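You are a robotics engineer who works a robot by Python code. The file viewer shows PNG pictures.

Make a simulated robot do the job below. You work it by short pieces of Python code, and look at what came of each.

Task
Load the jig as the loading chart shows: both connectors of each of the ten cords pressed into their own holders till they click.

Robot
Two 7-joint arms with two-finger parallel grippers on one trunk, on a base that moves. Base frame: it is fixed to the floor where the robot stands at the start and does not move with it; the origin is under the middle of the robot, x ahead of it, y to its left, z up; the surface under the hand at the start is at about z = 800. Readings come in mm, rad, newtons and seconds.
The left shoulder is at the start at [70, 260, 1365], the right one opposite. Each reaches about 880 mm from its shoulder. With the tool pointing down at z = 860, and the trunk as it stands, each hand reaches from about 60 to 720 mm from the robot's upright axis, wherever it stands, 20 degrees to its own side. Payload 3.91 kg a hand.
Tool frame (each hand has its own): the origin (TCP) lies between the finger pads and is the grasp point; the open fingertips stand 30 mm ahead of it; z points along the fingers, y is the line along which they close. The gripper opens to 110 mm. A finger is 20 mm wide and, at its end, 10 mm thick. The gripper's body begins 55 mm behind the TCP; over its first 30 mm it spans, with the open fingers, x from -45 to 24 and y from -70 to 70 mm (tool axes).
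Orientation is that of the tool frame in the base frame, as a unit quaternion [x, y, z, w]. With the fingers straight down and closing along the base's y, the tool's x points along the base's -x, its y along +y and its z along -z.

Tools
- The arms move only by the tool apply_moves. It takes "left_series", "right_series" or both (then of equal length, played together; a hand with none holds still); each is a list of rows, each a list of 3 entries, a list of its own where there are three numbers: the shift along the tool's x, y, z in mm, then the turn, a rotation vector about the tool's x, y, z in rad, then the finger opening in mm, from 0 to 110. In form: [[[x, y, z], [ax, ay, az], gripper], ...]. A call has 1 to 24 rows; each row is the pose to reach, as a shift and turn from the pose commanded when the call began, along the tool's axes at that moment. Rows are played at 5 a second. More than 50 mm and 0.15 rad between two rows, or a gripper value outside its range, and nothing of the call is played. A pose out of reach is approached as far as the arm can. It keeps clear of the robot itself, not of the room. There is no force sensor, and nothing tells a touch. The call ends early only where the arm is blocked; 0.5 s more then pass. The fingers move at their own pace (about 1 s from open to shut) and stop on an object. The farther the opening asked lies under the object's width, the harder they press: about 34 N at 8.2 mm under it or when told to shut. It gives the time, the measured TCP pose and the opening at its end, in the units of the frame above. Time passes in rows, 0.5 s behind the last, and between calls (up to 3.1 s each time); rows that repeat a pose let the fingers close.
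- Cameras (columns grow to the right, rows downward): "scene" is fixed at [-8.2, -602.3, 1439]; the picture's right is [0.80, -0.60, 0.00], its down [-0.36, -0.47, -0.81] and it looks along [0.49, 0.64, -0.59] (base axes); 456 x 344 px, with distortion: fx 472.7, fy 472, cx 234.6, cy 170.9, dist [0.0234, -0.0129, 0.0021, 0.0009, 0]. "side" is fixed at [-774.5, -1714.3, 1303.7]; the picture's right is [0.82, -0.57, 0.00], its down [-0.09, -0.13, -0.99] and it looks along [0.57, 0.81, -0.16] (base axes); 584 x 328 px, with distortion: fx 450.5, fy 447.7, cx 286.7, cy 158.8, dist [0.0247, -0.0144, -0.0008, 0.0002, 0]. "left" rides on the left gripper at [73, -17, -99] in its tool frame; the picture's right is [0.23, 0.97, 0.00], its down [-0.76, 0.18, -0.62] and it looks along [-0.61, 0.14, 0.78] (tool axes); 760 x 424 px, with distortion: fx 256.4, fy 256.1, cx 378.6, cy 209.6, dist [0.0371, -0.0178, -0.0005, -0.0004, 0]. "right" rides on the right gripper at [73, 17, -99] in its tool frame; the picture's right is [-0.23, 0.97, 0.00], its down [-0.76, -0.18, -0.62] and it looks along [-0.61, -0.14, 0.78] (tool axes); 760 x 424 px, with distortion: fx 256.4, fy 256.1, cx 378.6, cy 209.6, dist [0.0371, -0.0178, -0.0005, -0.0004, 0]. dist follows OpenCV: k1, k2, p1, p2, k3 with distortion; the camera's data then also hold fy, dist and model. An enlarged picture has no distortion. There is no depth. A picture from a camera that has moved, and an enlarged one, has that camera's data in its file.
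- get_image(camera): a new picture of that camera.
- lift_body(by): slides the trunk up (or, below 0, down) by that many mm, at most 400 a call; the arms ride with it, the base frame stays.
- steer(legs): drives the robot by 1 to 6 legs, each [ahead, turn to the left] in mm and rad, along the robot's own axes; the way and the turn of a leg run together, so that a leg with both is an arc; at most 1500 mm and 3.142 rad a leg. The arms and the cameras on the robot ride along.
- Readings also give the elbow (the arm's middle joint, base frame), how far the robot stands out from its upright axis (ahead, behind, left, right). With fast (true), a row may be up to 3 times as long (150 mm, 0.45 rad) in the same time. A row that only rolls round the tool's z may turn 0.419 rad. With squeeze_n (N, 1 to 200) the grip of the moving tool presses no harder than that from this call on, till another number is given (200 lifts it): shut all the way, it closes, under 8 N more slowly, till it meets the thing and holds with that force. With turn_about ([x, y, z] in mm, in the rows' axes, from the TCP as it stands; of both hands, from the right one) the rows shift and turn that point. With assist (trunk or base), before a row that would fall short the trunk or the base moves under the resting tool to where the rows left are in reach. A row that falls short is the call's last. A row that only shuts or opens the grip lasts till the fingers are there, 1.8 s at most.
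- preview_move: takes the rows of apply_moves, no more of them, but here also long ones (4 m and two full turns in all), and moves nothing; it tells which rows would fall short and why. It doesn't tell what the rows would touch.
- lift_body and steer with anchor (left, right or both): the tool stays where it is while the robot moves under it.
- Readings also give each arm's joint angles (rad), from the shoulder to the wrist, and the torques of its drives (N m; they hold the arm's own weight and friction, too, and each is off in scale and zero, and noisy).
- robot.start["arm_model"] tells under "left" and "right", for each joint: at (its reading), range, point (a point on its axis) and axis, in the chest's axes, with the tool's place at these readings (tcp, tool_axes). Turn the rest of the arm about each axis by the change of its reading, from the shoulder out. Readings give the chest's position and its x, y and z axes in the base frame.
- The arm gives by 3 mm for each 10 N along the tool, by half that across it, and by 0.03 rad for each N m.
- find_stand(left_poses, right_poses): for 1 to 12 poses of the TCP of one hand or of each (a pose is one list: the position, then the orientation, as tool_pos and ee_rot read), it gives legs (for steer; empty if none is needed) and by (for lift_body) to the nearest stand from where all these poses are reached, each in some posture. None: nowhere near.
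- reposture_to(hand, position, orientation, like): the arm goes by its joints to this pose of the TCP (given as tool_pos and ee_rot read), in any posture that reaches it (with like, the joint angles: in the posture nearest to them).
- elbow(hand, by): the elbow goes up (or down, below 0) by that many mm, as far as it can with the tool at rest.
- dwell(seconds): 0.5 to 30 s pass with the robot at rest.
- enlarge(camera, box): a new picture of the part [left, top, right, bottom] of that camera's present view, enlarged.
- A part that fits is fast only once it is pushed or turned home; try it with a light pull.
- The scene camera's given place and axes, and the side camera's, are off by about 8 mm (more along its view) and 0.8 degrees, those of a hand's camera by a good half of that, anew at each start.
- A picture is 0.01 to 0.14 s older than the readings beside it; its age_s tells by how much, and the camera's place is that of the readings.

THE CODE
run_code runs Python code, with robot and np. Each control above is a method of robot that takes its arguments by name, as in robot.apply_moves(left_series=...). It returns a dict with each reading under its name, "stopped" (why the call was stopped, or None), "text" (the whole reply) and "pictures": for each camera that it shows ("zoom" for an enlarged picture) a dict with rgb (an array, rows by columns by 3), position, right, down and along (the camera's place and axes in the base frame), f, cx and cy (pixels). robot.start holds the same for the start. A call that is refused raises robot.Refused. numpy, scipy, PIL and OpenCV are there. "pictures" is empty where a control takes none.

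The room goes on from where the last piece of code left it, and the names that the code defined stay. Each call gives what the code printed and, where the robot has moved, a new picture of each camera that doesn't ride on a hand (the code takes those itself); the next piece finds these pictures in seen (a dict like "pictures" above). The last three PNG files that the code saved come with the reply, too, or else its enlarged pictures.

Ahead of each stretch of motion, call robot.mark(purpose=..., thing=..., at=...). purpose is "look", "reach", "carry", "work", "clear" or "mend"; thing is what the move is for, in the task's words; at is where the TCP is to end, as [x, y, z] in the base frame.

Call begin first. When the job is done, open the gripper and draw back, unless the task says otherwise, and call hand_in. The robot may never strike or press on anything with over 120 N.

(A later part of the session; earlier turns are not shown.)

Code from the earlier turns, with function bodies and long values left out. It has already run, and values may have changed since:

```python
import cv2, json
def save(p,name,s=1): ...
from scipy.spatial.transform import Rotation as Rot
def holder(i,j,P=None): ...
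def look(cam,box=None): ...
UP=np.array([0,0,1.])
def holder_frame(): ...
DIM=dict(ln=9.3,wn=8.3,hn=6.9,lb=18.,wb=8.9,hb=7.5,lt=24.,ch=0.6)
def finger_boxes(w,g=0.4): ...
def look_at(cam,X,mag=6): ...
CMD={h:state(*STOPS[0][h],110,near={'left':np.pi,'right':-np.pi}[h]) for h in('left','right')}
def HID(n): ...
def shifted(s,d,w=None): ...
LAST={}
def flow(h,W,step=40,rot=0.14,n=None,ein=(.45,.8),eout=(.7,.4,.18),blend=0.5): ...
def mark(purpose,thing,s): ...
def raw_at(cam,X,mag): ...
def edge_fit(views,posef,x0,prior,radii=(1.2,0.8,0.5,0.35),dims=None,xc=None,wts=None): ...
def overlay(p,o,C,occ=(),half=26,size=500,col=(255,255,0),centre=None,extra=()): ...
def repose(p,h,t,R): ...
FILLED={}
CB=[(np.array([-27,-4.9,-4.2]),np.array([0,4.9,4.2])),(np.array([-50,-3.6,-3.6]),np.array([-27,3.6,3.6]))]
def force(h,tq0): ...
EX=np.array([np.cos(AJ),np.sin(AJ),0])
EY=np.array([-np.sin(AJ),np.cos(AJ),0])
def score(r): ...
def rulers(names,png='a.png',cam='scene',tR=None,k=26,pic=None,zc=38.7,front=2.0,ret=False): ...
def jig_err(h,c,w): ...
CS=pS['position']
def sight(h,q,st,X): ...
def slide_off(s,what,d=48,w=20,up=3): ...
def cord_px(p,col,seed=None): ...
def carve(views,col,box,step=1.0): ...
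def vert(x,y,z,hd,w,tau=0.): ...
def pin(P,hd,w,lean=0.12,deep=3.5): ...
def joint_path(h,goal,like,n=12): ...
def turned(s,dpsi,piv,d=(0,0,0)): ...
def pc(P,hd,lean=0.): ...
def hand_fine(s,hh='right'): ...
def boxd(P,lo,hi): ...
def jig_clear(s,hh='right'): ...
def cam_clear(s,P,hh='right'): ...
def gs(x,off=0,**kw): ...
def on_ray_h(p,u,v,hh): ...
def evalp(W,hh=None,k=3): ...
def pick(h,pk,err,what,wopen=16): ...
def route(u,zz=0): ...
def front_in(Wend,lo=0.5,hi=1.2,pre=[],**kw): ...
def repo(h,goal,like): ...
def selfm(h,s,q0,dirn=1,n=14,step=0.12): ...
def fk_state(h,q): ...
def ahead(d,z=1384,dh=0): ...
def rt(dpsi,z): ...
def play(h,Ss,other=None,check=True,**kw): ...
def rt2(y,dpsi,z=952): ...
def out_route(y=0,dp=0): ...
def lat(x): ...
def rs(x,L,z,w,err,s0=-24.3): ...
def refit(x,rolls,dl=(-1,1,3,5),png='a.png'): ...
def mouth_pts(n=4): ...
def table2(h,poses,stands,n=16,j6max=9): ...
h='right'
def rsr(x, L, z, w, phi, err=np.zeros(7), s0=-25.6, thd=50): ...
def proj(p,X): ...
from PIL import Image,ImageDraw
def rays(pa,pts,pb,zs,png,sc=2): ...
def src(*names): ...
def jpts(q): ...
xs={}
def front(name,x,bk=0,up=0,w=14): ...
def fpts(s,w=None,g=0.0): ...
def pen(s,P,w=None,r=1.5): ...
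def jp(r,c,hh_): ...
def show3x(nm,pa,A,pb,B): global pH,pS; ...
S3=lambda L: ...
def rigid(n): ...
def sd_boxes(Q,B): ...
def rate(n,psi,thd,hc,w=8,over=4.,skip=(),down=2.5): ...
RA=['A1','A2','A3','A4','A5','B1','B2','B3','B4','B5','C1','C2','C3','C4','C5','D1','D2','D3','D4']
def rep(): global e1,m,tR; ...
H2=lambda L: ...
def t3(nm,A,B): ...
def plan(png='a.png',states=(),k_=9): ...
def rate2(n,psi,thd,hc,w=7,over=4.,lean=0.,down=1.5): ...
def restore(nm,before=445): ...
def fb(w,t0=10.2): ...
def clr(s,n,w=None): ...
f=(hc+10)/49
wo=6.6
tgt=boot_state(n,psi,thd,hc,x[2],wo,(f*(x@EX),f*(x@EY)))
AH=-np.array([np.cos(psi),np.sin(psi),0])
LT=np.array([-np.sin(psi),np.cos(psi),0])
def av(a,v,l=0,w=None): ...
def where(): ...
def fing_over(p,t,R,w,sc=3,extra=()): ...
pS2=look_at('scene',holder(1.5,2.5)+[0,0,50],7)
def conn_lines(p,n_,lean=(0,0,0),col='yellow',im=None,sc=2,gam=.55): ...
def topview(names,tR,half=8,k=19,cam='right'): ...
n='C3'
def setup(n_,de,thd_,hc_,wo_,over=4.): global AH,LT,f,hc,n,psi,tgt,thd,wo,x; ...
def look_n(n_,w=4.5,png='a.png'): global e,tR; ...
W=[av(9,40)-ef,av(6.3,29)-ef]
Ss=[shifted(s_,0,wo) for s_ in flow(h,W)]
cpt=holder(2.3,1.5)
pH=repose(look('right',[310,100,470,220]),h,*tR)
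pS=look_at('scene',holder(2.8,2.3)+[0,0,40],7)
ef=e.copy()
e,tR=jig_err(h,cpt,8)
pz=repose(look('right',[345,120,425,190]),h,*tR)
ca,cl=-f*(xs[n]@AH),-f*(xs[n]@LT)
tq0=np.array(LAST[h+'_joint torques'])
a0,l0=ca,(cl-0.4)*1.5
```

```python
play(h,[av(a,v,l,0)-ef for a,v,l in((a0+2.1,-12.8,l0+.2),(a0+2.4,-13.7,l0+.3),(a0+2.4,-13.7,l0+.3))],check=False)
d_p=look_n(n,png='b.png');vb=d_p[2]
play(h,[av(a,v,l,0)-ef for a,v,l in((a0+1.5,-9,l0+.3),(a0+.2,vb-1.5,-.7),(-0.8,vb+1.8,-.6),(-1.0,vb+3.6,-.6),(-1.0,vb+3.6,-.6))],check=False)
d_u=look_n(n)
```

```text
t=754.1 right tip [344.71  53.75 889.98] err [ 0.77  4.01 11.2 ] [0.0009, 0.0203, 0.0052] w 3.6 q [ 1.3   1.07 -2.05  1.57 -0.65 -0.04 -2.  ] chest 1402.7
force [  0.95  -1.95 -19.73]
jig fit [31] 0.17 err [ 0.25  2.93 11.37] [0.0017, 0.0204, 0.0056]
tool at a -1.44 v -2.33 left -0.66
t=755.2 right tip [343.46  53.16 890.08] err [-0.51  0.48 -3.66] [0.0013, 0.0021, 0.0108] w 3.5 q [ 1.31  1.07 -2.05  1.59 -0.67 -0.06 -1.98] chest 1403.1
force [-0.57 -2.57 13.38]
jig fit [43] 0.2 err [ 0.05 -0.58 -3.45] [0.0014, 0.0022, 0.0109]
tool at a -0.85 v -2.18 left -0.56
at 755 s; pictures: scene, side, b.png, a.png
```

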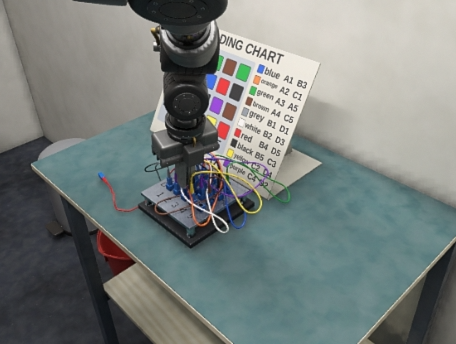

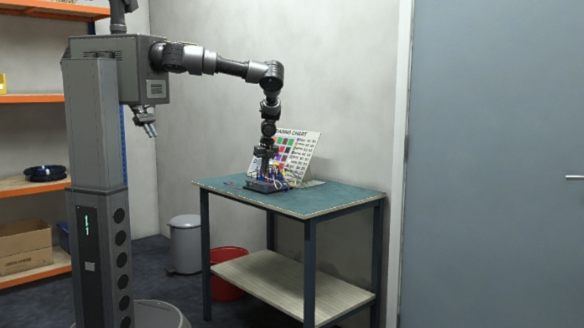

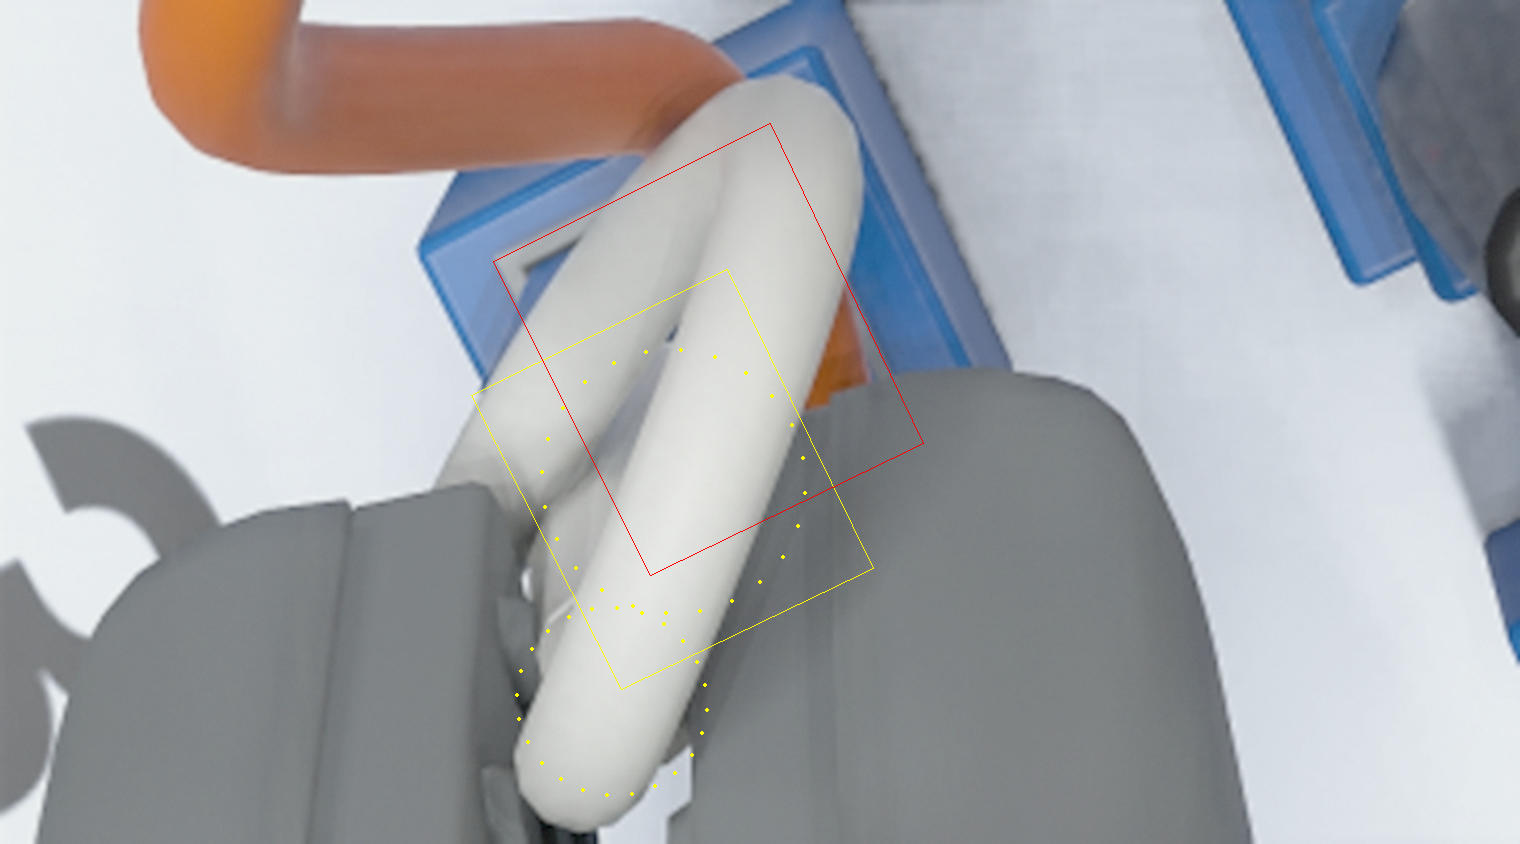

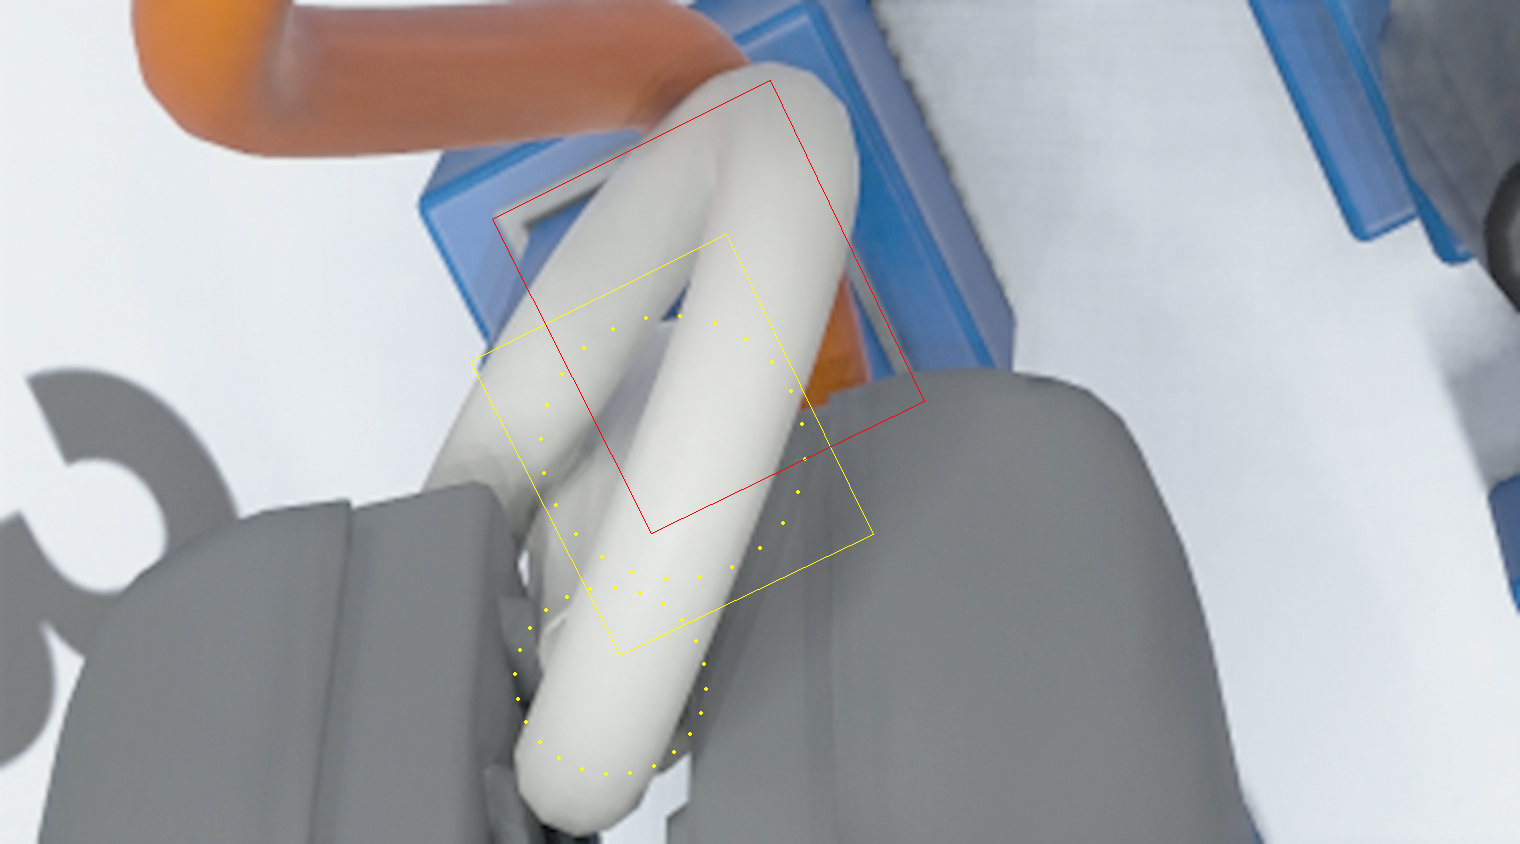

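```python
mark('clear','white connector in D3',av(10,40))
s=av(-0.9,-1.8,-0.6,0)-ef
play(h,[s,s],check=False,squeeze_n=1)
play(h,[av(a,v,l,0)-ef for a,v,l in((-0.3,-0.3,-.5),(0.7,2.5,-.4),(2.6,8,-.3),(5,16,0),(7.5,26,0),(9.5,36,1),(10,40,2))],check=False)
e,tR=jig_err(h,cpt,1);where();CH=tR[0]+tR[1]@[73,17,-99]
rulers(RA,'a.png')
Image.fromarray(topview(RA,tR)).save('b.png');print(CH)
```

```text
t=756.3 right tip [343.68  54.39 890.04] err [-0.28  1.81 -0.64] [0.002, 0.0069, 0.0092] w 4.6 q [ 1.31  1.06 -2.05  1.59 -0.67 -0.06 -1.98] chest 1403.4
t=758.2 right tip [341.24  43.63 930.98] err [ 1.07  1.59 -1.5 ] [0.0021, 0.0058, 0.0087] w 0.0 q [ 1.43  1.14 -2.08  1.7  -0.76 -0.06 -1.96] chest 1403.4
jig fit [58] 0.16 err [ 0.86 -0.04  0.1 ] [0.0018, 0.0062, 0.0086]
tool at a 9.51 v 40.10 left 1.30
[ 363.02   84.72 1073.83]
at 758 s; pictures: scene, side, a.png, b.png
```

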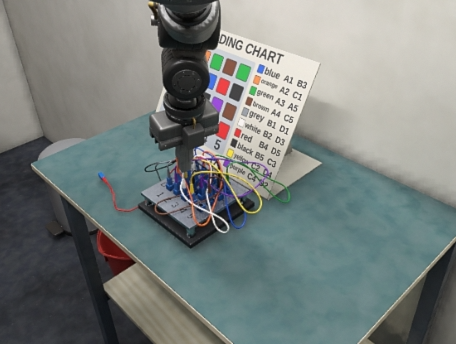

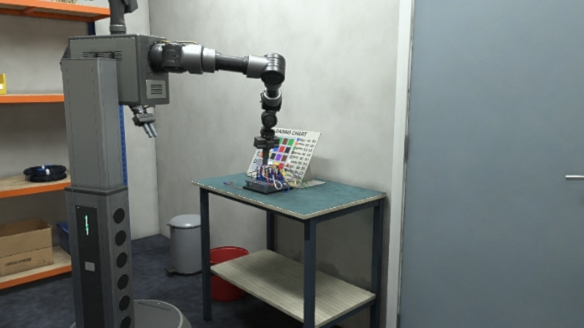

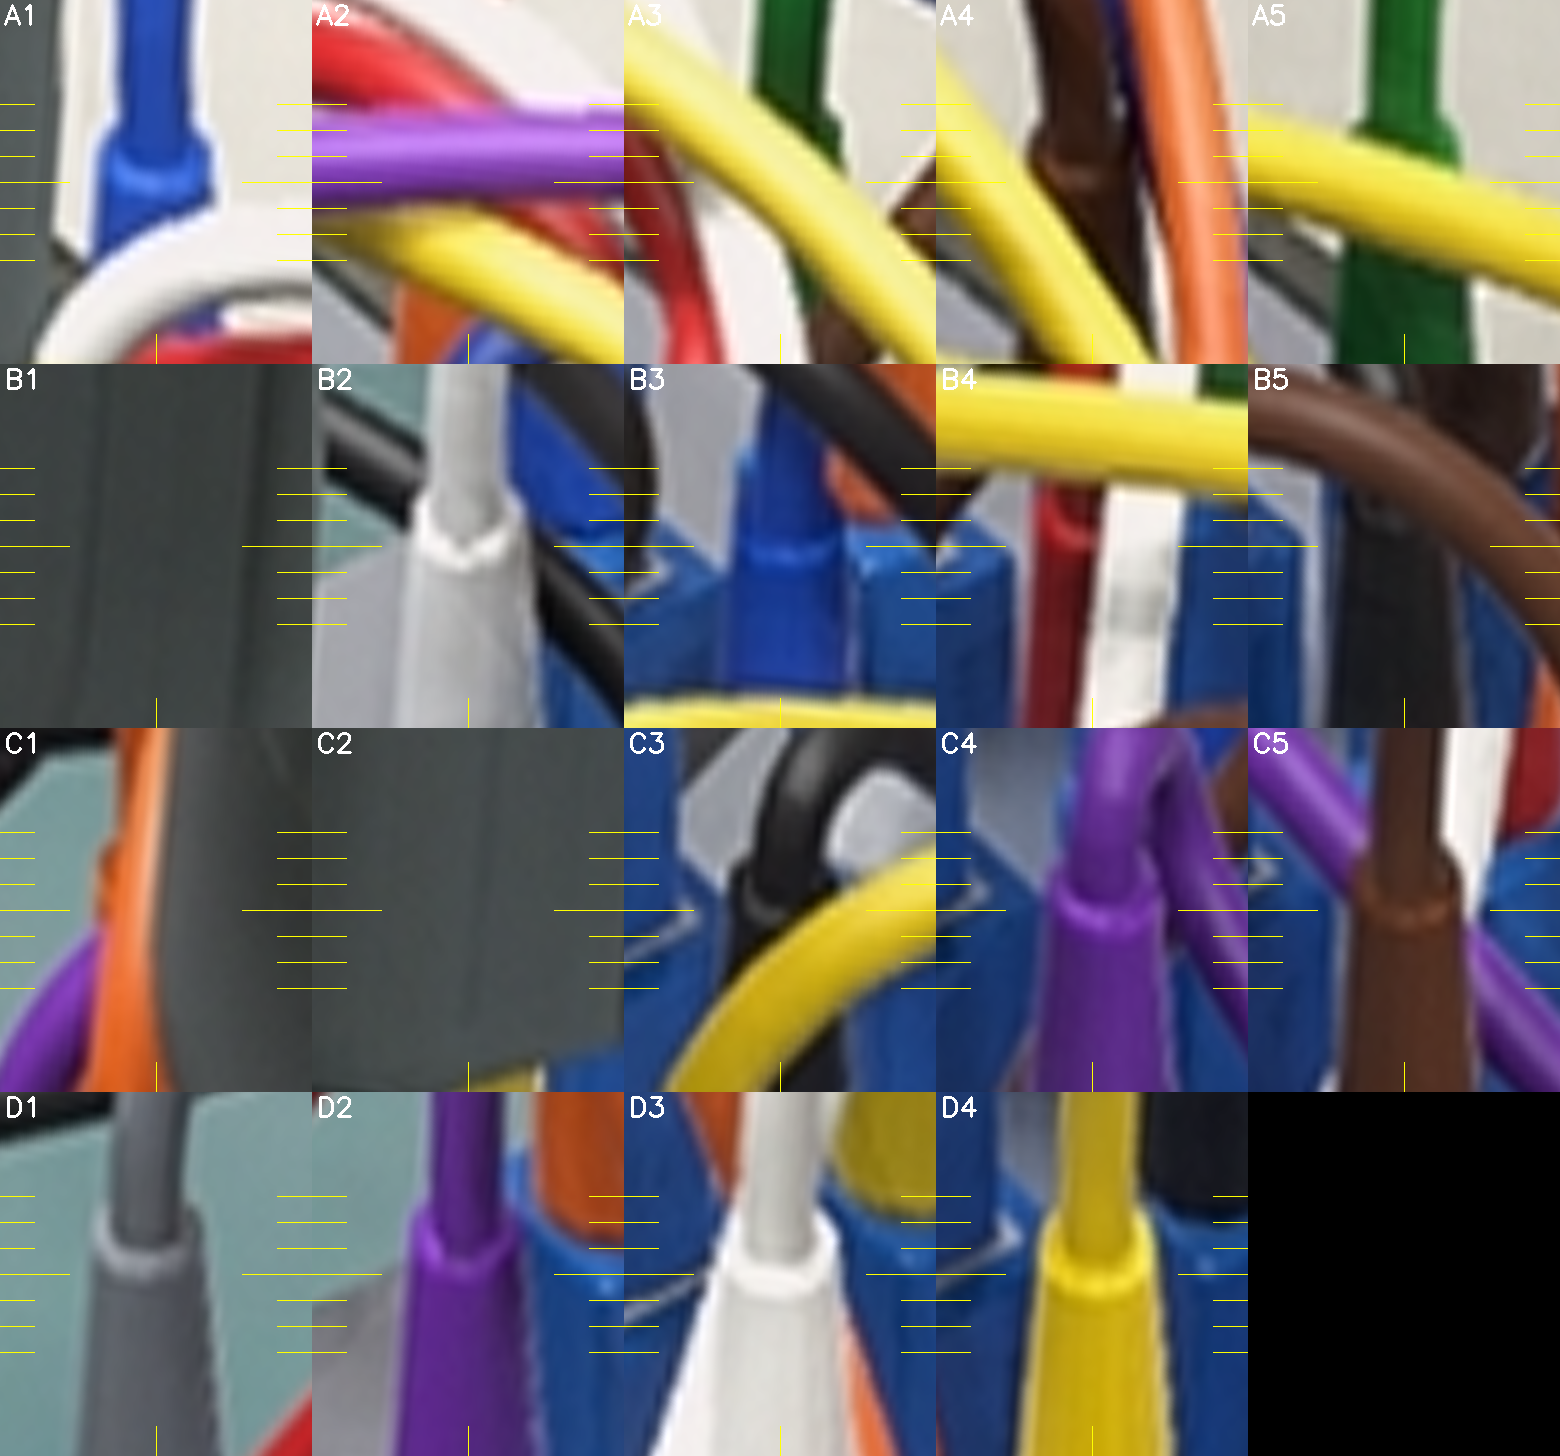

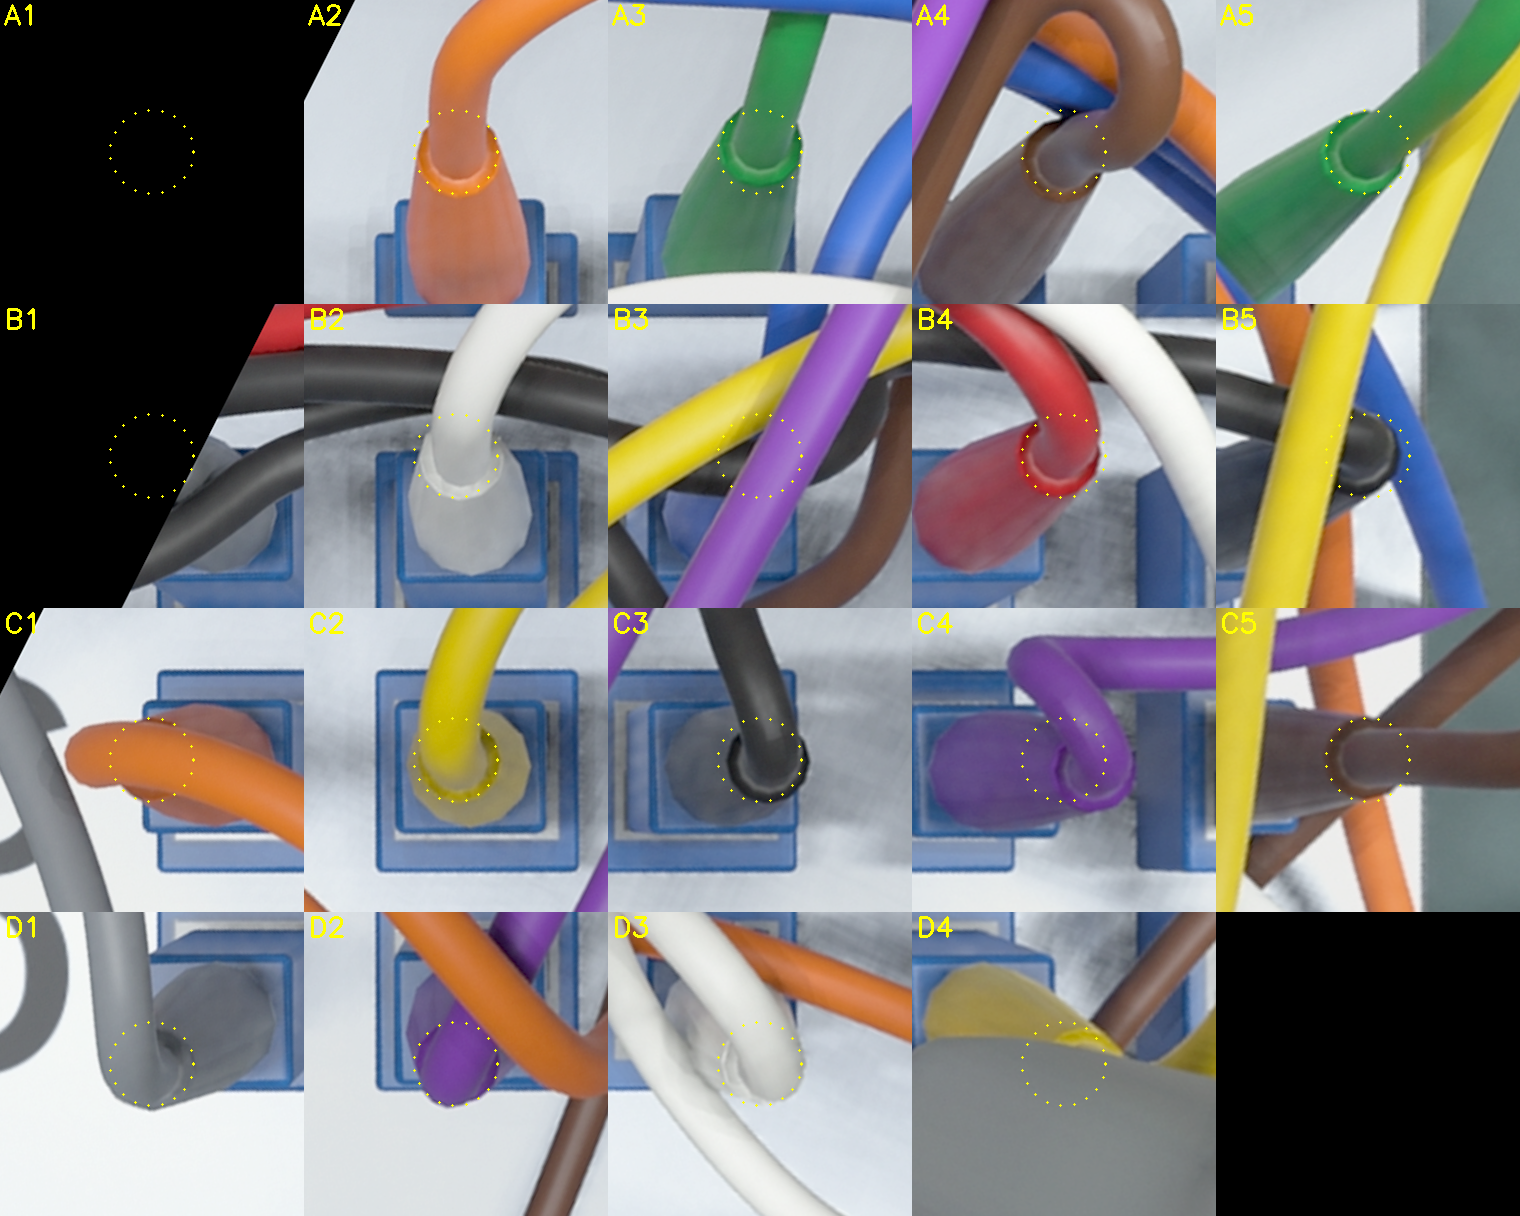

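```python
src('edge_fit','sil','overlay','look_at','raw_at','filled_occ','holder_frame','score','model_pts','edges_of');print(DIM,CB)
```

```text
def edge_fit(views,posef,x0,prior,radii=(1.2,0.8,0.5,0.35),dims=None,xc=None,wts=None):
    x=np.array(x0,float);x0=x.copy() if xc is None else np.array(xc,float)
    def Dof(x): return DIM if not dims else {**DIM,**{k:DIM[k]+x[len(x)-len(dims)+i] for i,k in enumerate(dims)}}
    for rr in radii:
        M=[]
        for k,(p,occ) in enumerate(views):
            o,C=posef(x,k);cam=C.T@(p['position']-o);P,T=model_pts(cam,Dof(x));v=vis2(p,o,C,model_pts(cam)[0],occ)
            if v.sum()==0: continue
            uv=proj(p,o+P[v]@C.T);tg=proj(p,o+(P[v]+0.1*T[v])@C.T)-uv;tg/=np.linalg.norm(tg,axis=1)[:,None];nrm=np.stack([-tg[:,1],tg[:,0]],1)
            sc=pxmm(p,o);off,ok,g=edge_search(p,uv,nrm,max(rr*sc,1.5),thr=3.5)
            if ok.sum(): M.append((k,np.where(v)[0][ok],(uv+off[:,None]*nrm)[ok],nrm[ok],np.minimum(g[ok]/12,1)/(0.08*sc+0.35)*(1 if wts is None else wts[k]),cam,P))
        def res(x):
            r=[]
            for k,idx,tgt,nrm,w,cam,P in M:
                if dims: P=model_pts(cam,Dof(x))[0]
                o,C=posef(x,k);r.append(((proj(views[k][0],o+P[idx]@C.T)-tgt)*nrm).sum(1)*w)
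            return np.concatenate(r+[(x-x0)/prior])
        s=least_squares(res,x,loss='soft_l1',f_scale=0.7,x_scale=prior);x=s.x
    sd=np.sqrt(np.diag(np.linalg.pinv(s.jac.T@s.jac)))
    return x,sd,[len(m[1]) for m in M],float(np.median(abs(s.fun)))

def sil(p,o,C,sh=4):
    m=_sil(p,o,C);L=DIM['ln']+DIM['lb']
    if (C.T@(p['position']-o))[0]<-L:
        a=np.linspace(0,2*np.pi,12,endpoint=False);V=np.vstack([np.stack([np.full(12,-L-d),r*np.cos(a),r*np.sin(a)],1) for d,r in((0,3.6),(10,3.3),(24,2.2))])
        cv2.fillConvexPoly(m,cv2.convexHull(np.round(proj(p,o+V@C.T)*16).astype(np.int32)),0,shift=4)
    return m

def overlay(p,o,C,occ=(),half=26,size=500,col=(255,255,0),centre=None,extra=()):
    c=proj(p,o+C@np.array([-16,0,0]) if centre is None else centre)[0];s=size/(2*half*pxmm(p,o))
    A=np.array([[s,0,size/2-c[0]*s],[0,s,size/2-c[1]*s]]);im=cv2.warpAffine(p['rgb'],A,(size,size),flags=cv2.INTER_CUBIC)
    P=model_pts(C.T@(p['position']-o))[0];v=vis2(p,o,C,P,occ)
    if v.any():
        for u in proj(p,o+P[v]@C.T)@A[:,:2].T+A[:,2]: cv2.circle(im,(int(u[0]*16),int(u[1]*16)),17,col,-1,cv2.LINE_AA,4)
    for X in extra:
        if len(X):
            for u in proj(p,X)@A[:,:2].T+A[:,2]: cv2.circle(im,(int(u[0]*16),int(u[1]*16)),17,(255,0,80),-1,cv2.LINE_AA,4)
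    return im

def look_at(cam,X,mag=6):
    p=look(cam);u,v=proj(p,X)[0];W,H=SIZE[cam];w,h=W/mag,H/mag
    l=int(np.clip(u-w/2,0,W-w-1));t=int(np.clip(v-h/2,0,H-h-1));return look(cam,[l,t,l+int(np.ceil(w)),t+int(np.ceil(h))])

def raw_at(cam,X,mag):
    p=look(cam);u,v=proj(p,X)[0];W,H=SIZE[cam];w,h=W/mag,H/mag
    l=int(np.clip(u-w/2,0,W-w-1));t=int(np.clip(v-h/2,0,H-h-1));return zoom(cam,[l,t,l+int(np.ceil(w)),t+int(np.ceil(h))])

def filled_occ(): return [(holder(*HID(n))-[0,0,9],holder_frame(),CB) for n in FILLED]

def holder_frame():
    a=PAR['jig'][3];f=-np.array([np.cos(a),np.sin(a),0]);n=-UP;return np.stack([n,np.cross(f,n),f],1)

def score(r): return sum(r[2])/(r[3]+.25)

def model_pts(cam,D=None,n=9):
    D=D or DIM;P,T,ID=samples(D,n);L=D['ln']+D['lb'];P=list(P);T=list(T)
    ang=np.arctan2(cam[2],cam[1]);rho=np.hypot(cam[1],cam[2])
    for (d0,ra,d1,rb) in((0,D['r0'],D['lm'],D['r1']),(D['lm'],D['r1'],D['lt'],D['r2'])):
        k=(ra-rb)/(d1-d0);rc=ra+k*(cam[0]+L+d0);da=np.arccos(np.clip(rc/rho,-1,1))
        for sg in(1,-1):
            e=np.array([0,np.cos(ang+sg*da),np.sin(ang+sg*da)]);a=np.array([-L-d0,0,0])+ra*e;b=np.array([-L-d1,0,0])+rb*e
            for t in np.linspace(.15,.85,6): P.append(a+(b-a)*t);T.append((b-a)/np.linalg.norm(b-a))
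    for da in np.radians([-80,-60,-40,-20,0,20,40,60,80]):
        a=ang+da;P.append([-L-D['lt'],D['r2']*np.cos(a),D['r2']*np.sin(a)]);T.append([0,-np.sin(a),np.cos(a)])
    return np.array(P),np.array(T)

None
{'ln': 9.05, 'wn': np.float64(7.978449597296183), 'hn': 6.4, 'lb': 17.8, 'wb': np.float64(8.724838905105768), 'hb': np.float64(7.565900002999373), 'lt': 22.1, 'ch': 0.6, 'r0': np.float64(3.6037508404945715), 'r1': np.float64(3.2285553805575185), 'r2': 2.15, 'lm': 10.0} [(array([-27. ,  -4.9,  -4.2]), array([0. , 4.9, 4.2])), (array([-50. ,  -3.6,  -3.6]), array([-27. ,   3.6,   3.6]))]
at 758 s; pictures: none, as the robot has not moved
```

```python
C0=holder_frame();print(C0)
def cpose(n_,x):
    H=holder(*HID(n_));return H+x[0]*EX+x[1]*EY+(x[2]-10.35)*UP,Rot.from_rotvec(x[3]/49*EY-x[4]/49*EX+x[5]*UP).as_matrix()@C0
def occs(n_,tR=None,w=1):
    o=[(holder(*HID(m_))-[0,0,10.35],C0,CB) for m_ in FILLED if m_!=n_]
    o+=[(holder(*HID(m_)),C0,[(np.array([0.3,-7,-6.5]),np.array([11,7,6.5]))]) for m_ in FILLED]
    if tR is not None: o.append((*tR,finger_boxes(w+.5,.5)))
    return o
HV={}   # stored hand views per connector
def grab(names,tR,w=1):
    for n_ in names:
        X=holder(*HID(n_))+22*UP;p=look(h);u,v=proj(p,X)[0]
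        if 20<u<740 and 12<v<400: HV.setdefault(n_,[]).append((repose(raw_at(h,X,6),h,*tR),occs(n_,tR,w)))
def hfit(n_,x0=(0,0),tR=None,hv=None,w=1):
    X=holder(*HID(n_))+20*UP;views=[(look_at('scene',X,8),occs(n_,tR,w))]+(HV.get(n_,[])[-1:] if hv is None else hv);best=None
    for z in(-0.2,0.7):
        r=edge_fit(views,lambda x,k:cpose(n_,x),[0,0,z,x0[0],x0[1],0],np.array([.15,.15,1.5,2,2,.02]),radii=(.7,.5,.35,.25),xc=np.zeros(6))
        if best is None or score(r)>score(best): best=r
    x=best[0];print(n_,'centre up %.2f  top ahead %.2f left %.2f'%(x[2],x[0]+x[3],x[1]+x[4]),'nose',x[:2],best[2],round(best[3],2),'sd %.2f'%best[1][2])
    o,C=cpose(n_,x);return x,[overlay(v[0],o,C,v[1],half=24,size=380,centre=X) for v in views]
HV={};grab(RA,tR);ims=[]
for n_,x0 in(('D2',(0,0)),('D3',(0,0)),('D4',(-.4,-.8)),('C3',(0,-.4)),('C4',(-.6,-1.5)),('C5',(0,0)),('B5',(0,.6)),('D1',(0,.2))):
    x_,im=hfit(n_,x0,tR);ims+=im
Image.fromarray(np.vstack([np.hstack(ims[i:i+4]) for i in range(0,16,4)])).save('a.png')
```

```text
[[-0.    0.13 -0.99]
 [-0.   -0.99 -0.13]
 [-1.    0.   -0.  ]]
D2 centre up 1.28  top ahead 0.17 left -0.09 nose [-0.08 -0.03] [91, 68] 0.36 sd 0.06
D3 centre up -0.32  top ahead -0.09 left -0.37 nose [-0.09  0.21] [68, 56] 0.43 sd 0.07
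D4 centre up 0.28  top ahead -0.49 left -1.01 nose [0.41 0.12] [77, 38] 0.64 sd 0.11
C3 centre up -0.51  top ahead -0.31 left -0.15 nose [ 0.09 -0.05] [48, 67] 0.43 sd 0.09
C4 centre up 0.43  top ahead -0.35 left -1.71 nose [-0.14  0.05] [79, 77] 0.57 sd 0.07
C5 centre up -0.45  top ahead 0.11 left -0.18 nose [-0.16  0.  ] [69, 57] 0.66 sd 0.07
B5 centre up 0.34  top ahead -0.14 left 0.99 nose [-0.01 -0.1 ] [72, 49] 0.45 sd 0.07
D1 centre up -0.02  top ahead -0.26 left 0.03 nose [ 0.21 -0.07] [79, 57] 0.36 sd 0.07
at 758 s; pictures: a.png
```

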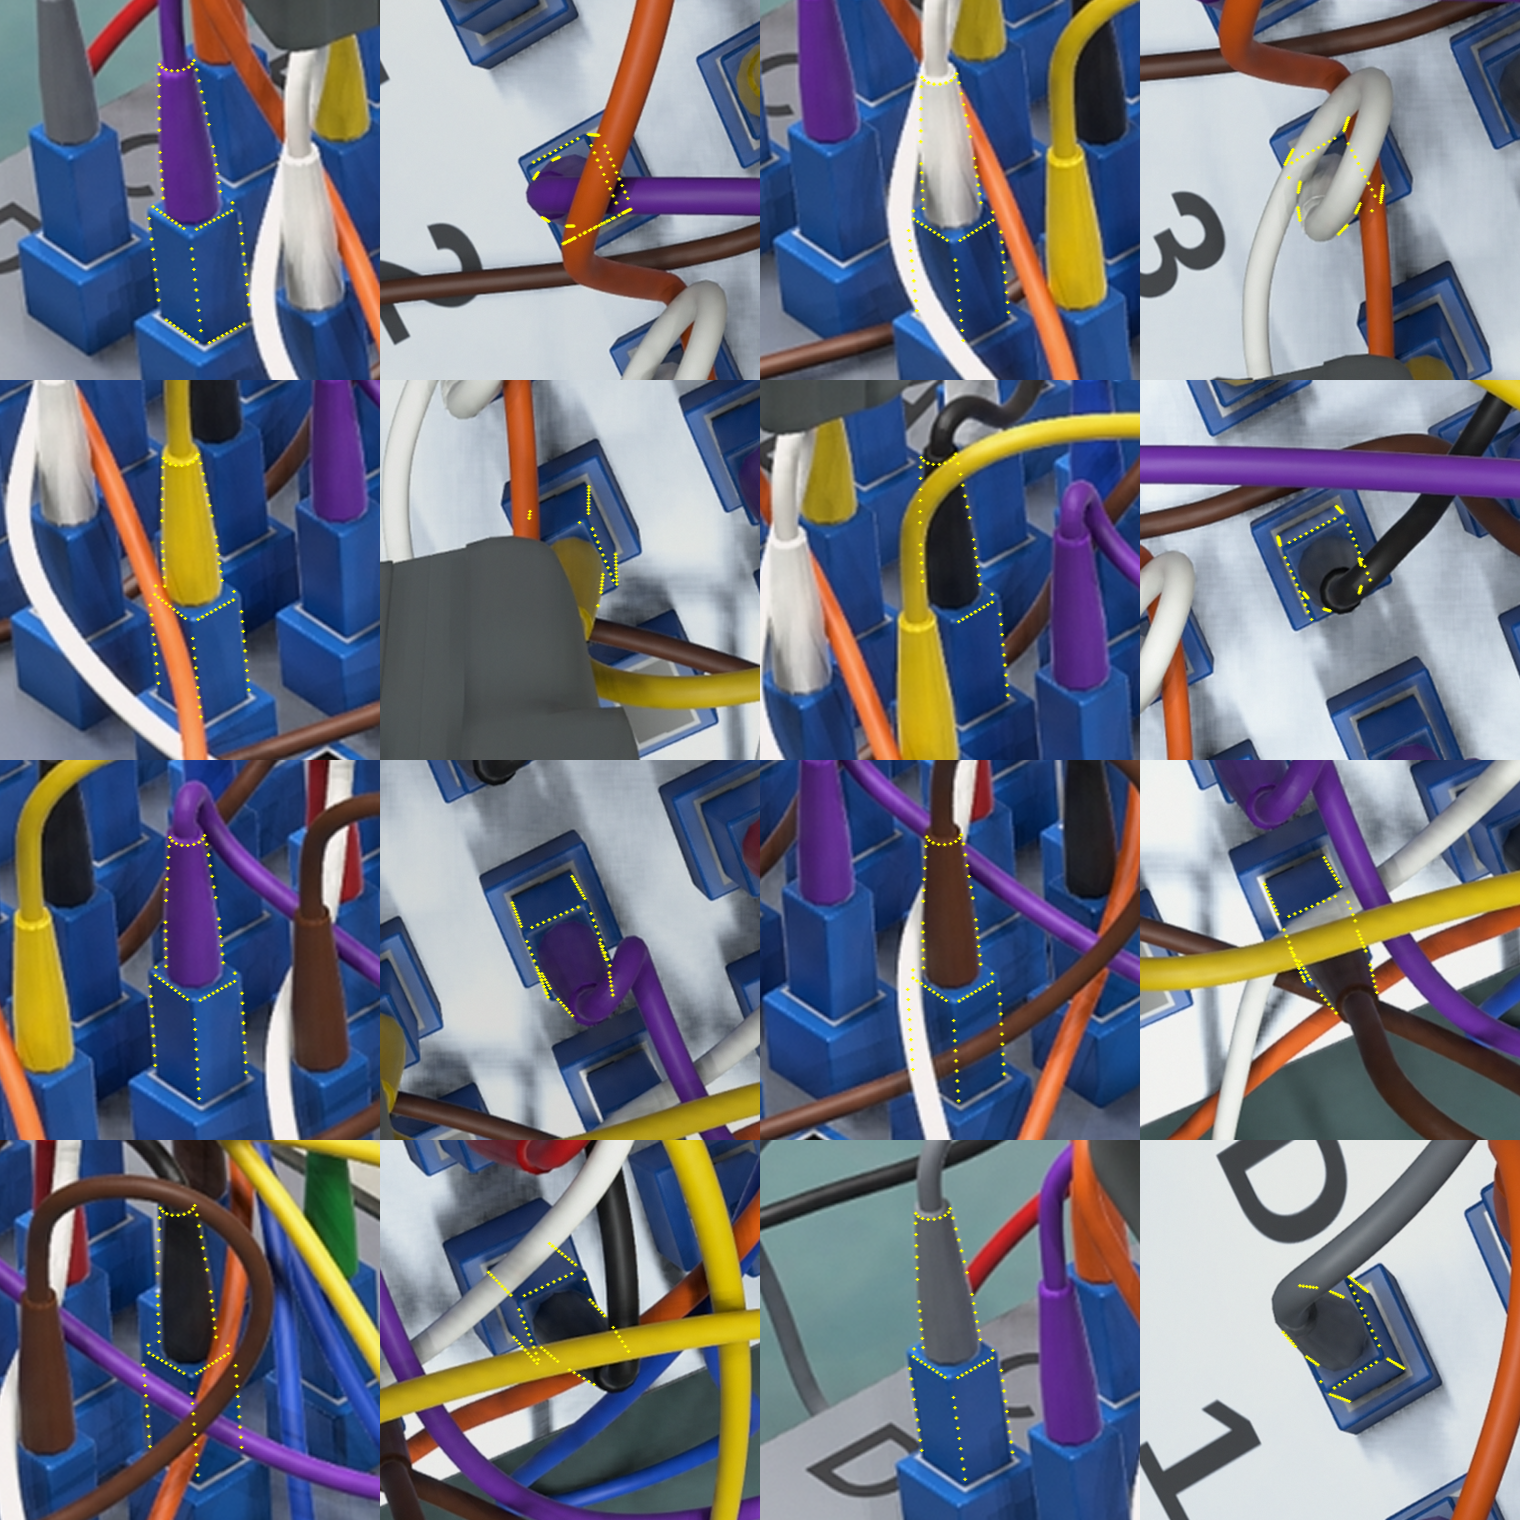

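```python
import os,glob
fl=sorted(glob.glob('*_zoom.png'),key=lambda s:int(s.split('_')[0]));print(len(fl),fl[:2],fl[-3:],os.getcwd())
im=Image.open(fl[-1]);print(im.size,im.info)
src('look','zoom')
```

```text
0 [] [] /workdir/runs/start0
Traceback (most recent call last):
  File "code528", line 3, in <module>
    im=Image.open(fl[-1]);print(im.size,im.info)
                  ~~^^^^
IndexError: list index out of range
at 758 s; pictures: none, as the robot has not moved
```

```python
src('look','zoom')
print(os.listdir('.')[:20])
for k_,v_ in list(globals().items()):
    if isinstance(v_,dict) and 'rgb' in v_ and 'position' in v_:
        c_=holder(1.5,2.5)+30*UP;u,v=proj(v_,c_)[0]
        if np.linalg.norm(np.array(v_['position'])-CS)<30 and 0<u<456 and 0<v<344: print(k_,round(v_['f']),round(u),round(v))
```

```text
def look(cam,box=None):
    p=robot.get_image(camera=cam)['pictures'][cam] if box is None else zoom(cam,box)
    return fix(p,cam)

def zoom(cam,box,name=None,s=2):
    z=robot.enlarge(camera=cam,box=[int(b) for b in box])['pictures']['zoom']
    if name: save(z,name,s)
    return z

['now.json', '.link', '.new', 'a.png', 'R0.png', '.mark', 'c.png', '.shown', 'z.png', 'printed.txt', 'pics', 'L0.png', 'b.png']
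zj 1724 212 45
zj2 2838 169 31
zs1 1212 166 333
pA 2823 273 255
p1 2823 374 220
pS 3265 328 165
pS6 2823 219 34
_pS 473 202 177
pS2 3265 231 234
at 758 s; pictures: none, as the robot has not moved
```

```python
pN=look_at('scene',holder(1.5,2.5)+[0,0,50],7)
N=['C4','B5','D4','C5','A4']
def crop(p,n_,z,half=6,k=25,gam=.6):
    X=holder(*HID(n_))+z*UP;v=p['position']-X;v[2]=0;v/=np.linalg.norm(v);sd=np.cross(UP,v);g=np.mgrid[-half:half:1/k,-half:half:1/k]
    P=(X+3*v)[None]+g[1].reshape(-1,1)*sd-g[0].reshape(-1,1)*UP
    uv=proj(p,P).astype(np.float32).reshape(g.shape[1:]+(2,));im=cv2.remap(p['rgb'],uv[...,0],uv[...,1],cv2.INTER_CUBIC);im=((im/255.)**gam*255).astype(np.uint8)
    for zz in range(-3,4): r=int((half-zz)*k);im[r,:(50 if zz==0 else 20)]=(255,255,0);im[r,-(50 if zz==0 else 20):]=(255,255,0)
    im[-25:,half*k]=(255,255,0);cv2.putText(im,n_,(4,24),0,.8,(255,255,255),2);return im
Image.fromarray(np.vstack([np.hstack([crop(p_,n_,z) for n_ in N]) for z in(38.7,16.5) for p_ in(pS2,pN)])).save('a.png')
```

```text
at 758 s; pictures: a.png
```

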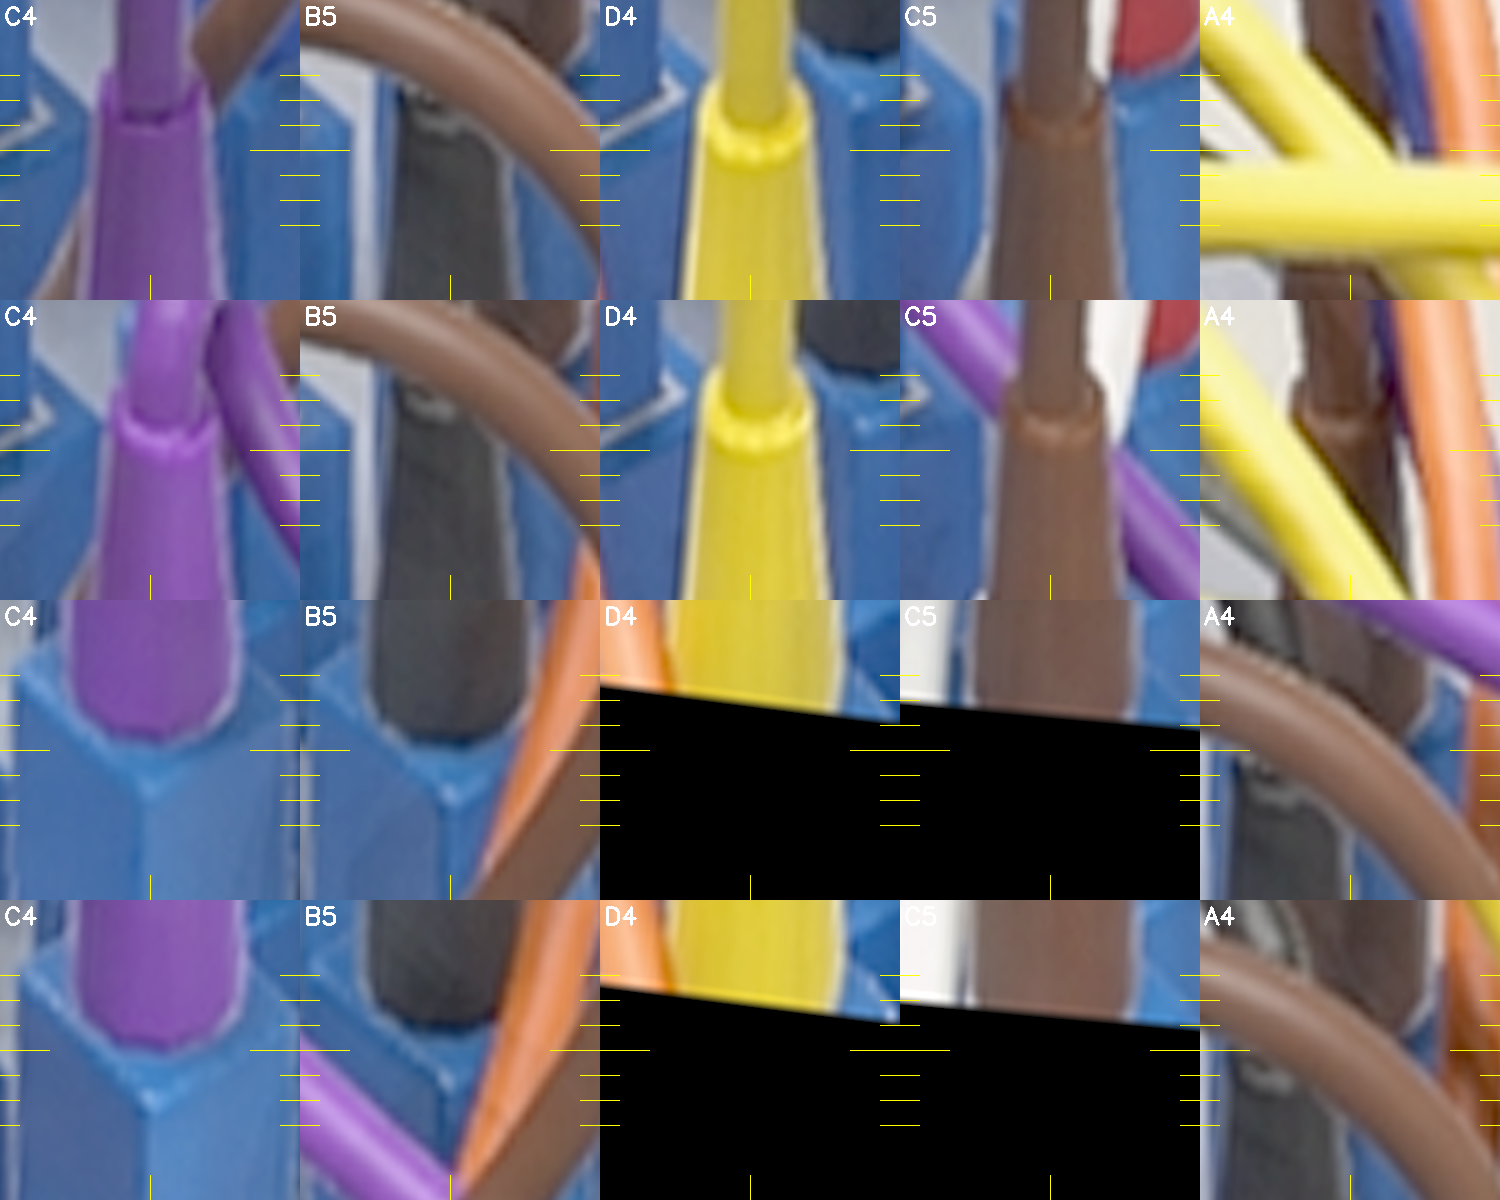

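```python
pH=repose(look('right',[370,110,530,230]),h,*tR);save(pH,'a.png',2)
pS=look_at('scene',holder(1.5,3.9)+[0,0,32],6);save(pS,'b.png',3)
pD=look_at('side',holder(1.5,3.9)+[0,0,32],9);save(pD,'c.png',2)
```

```text
at 758 s; pictures: a.png, b.png, c.png
```

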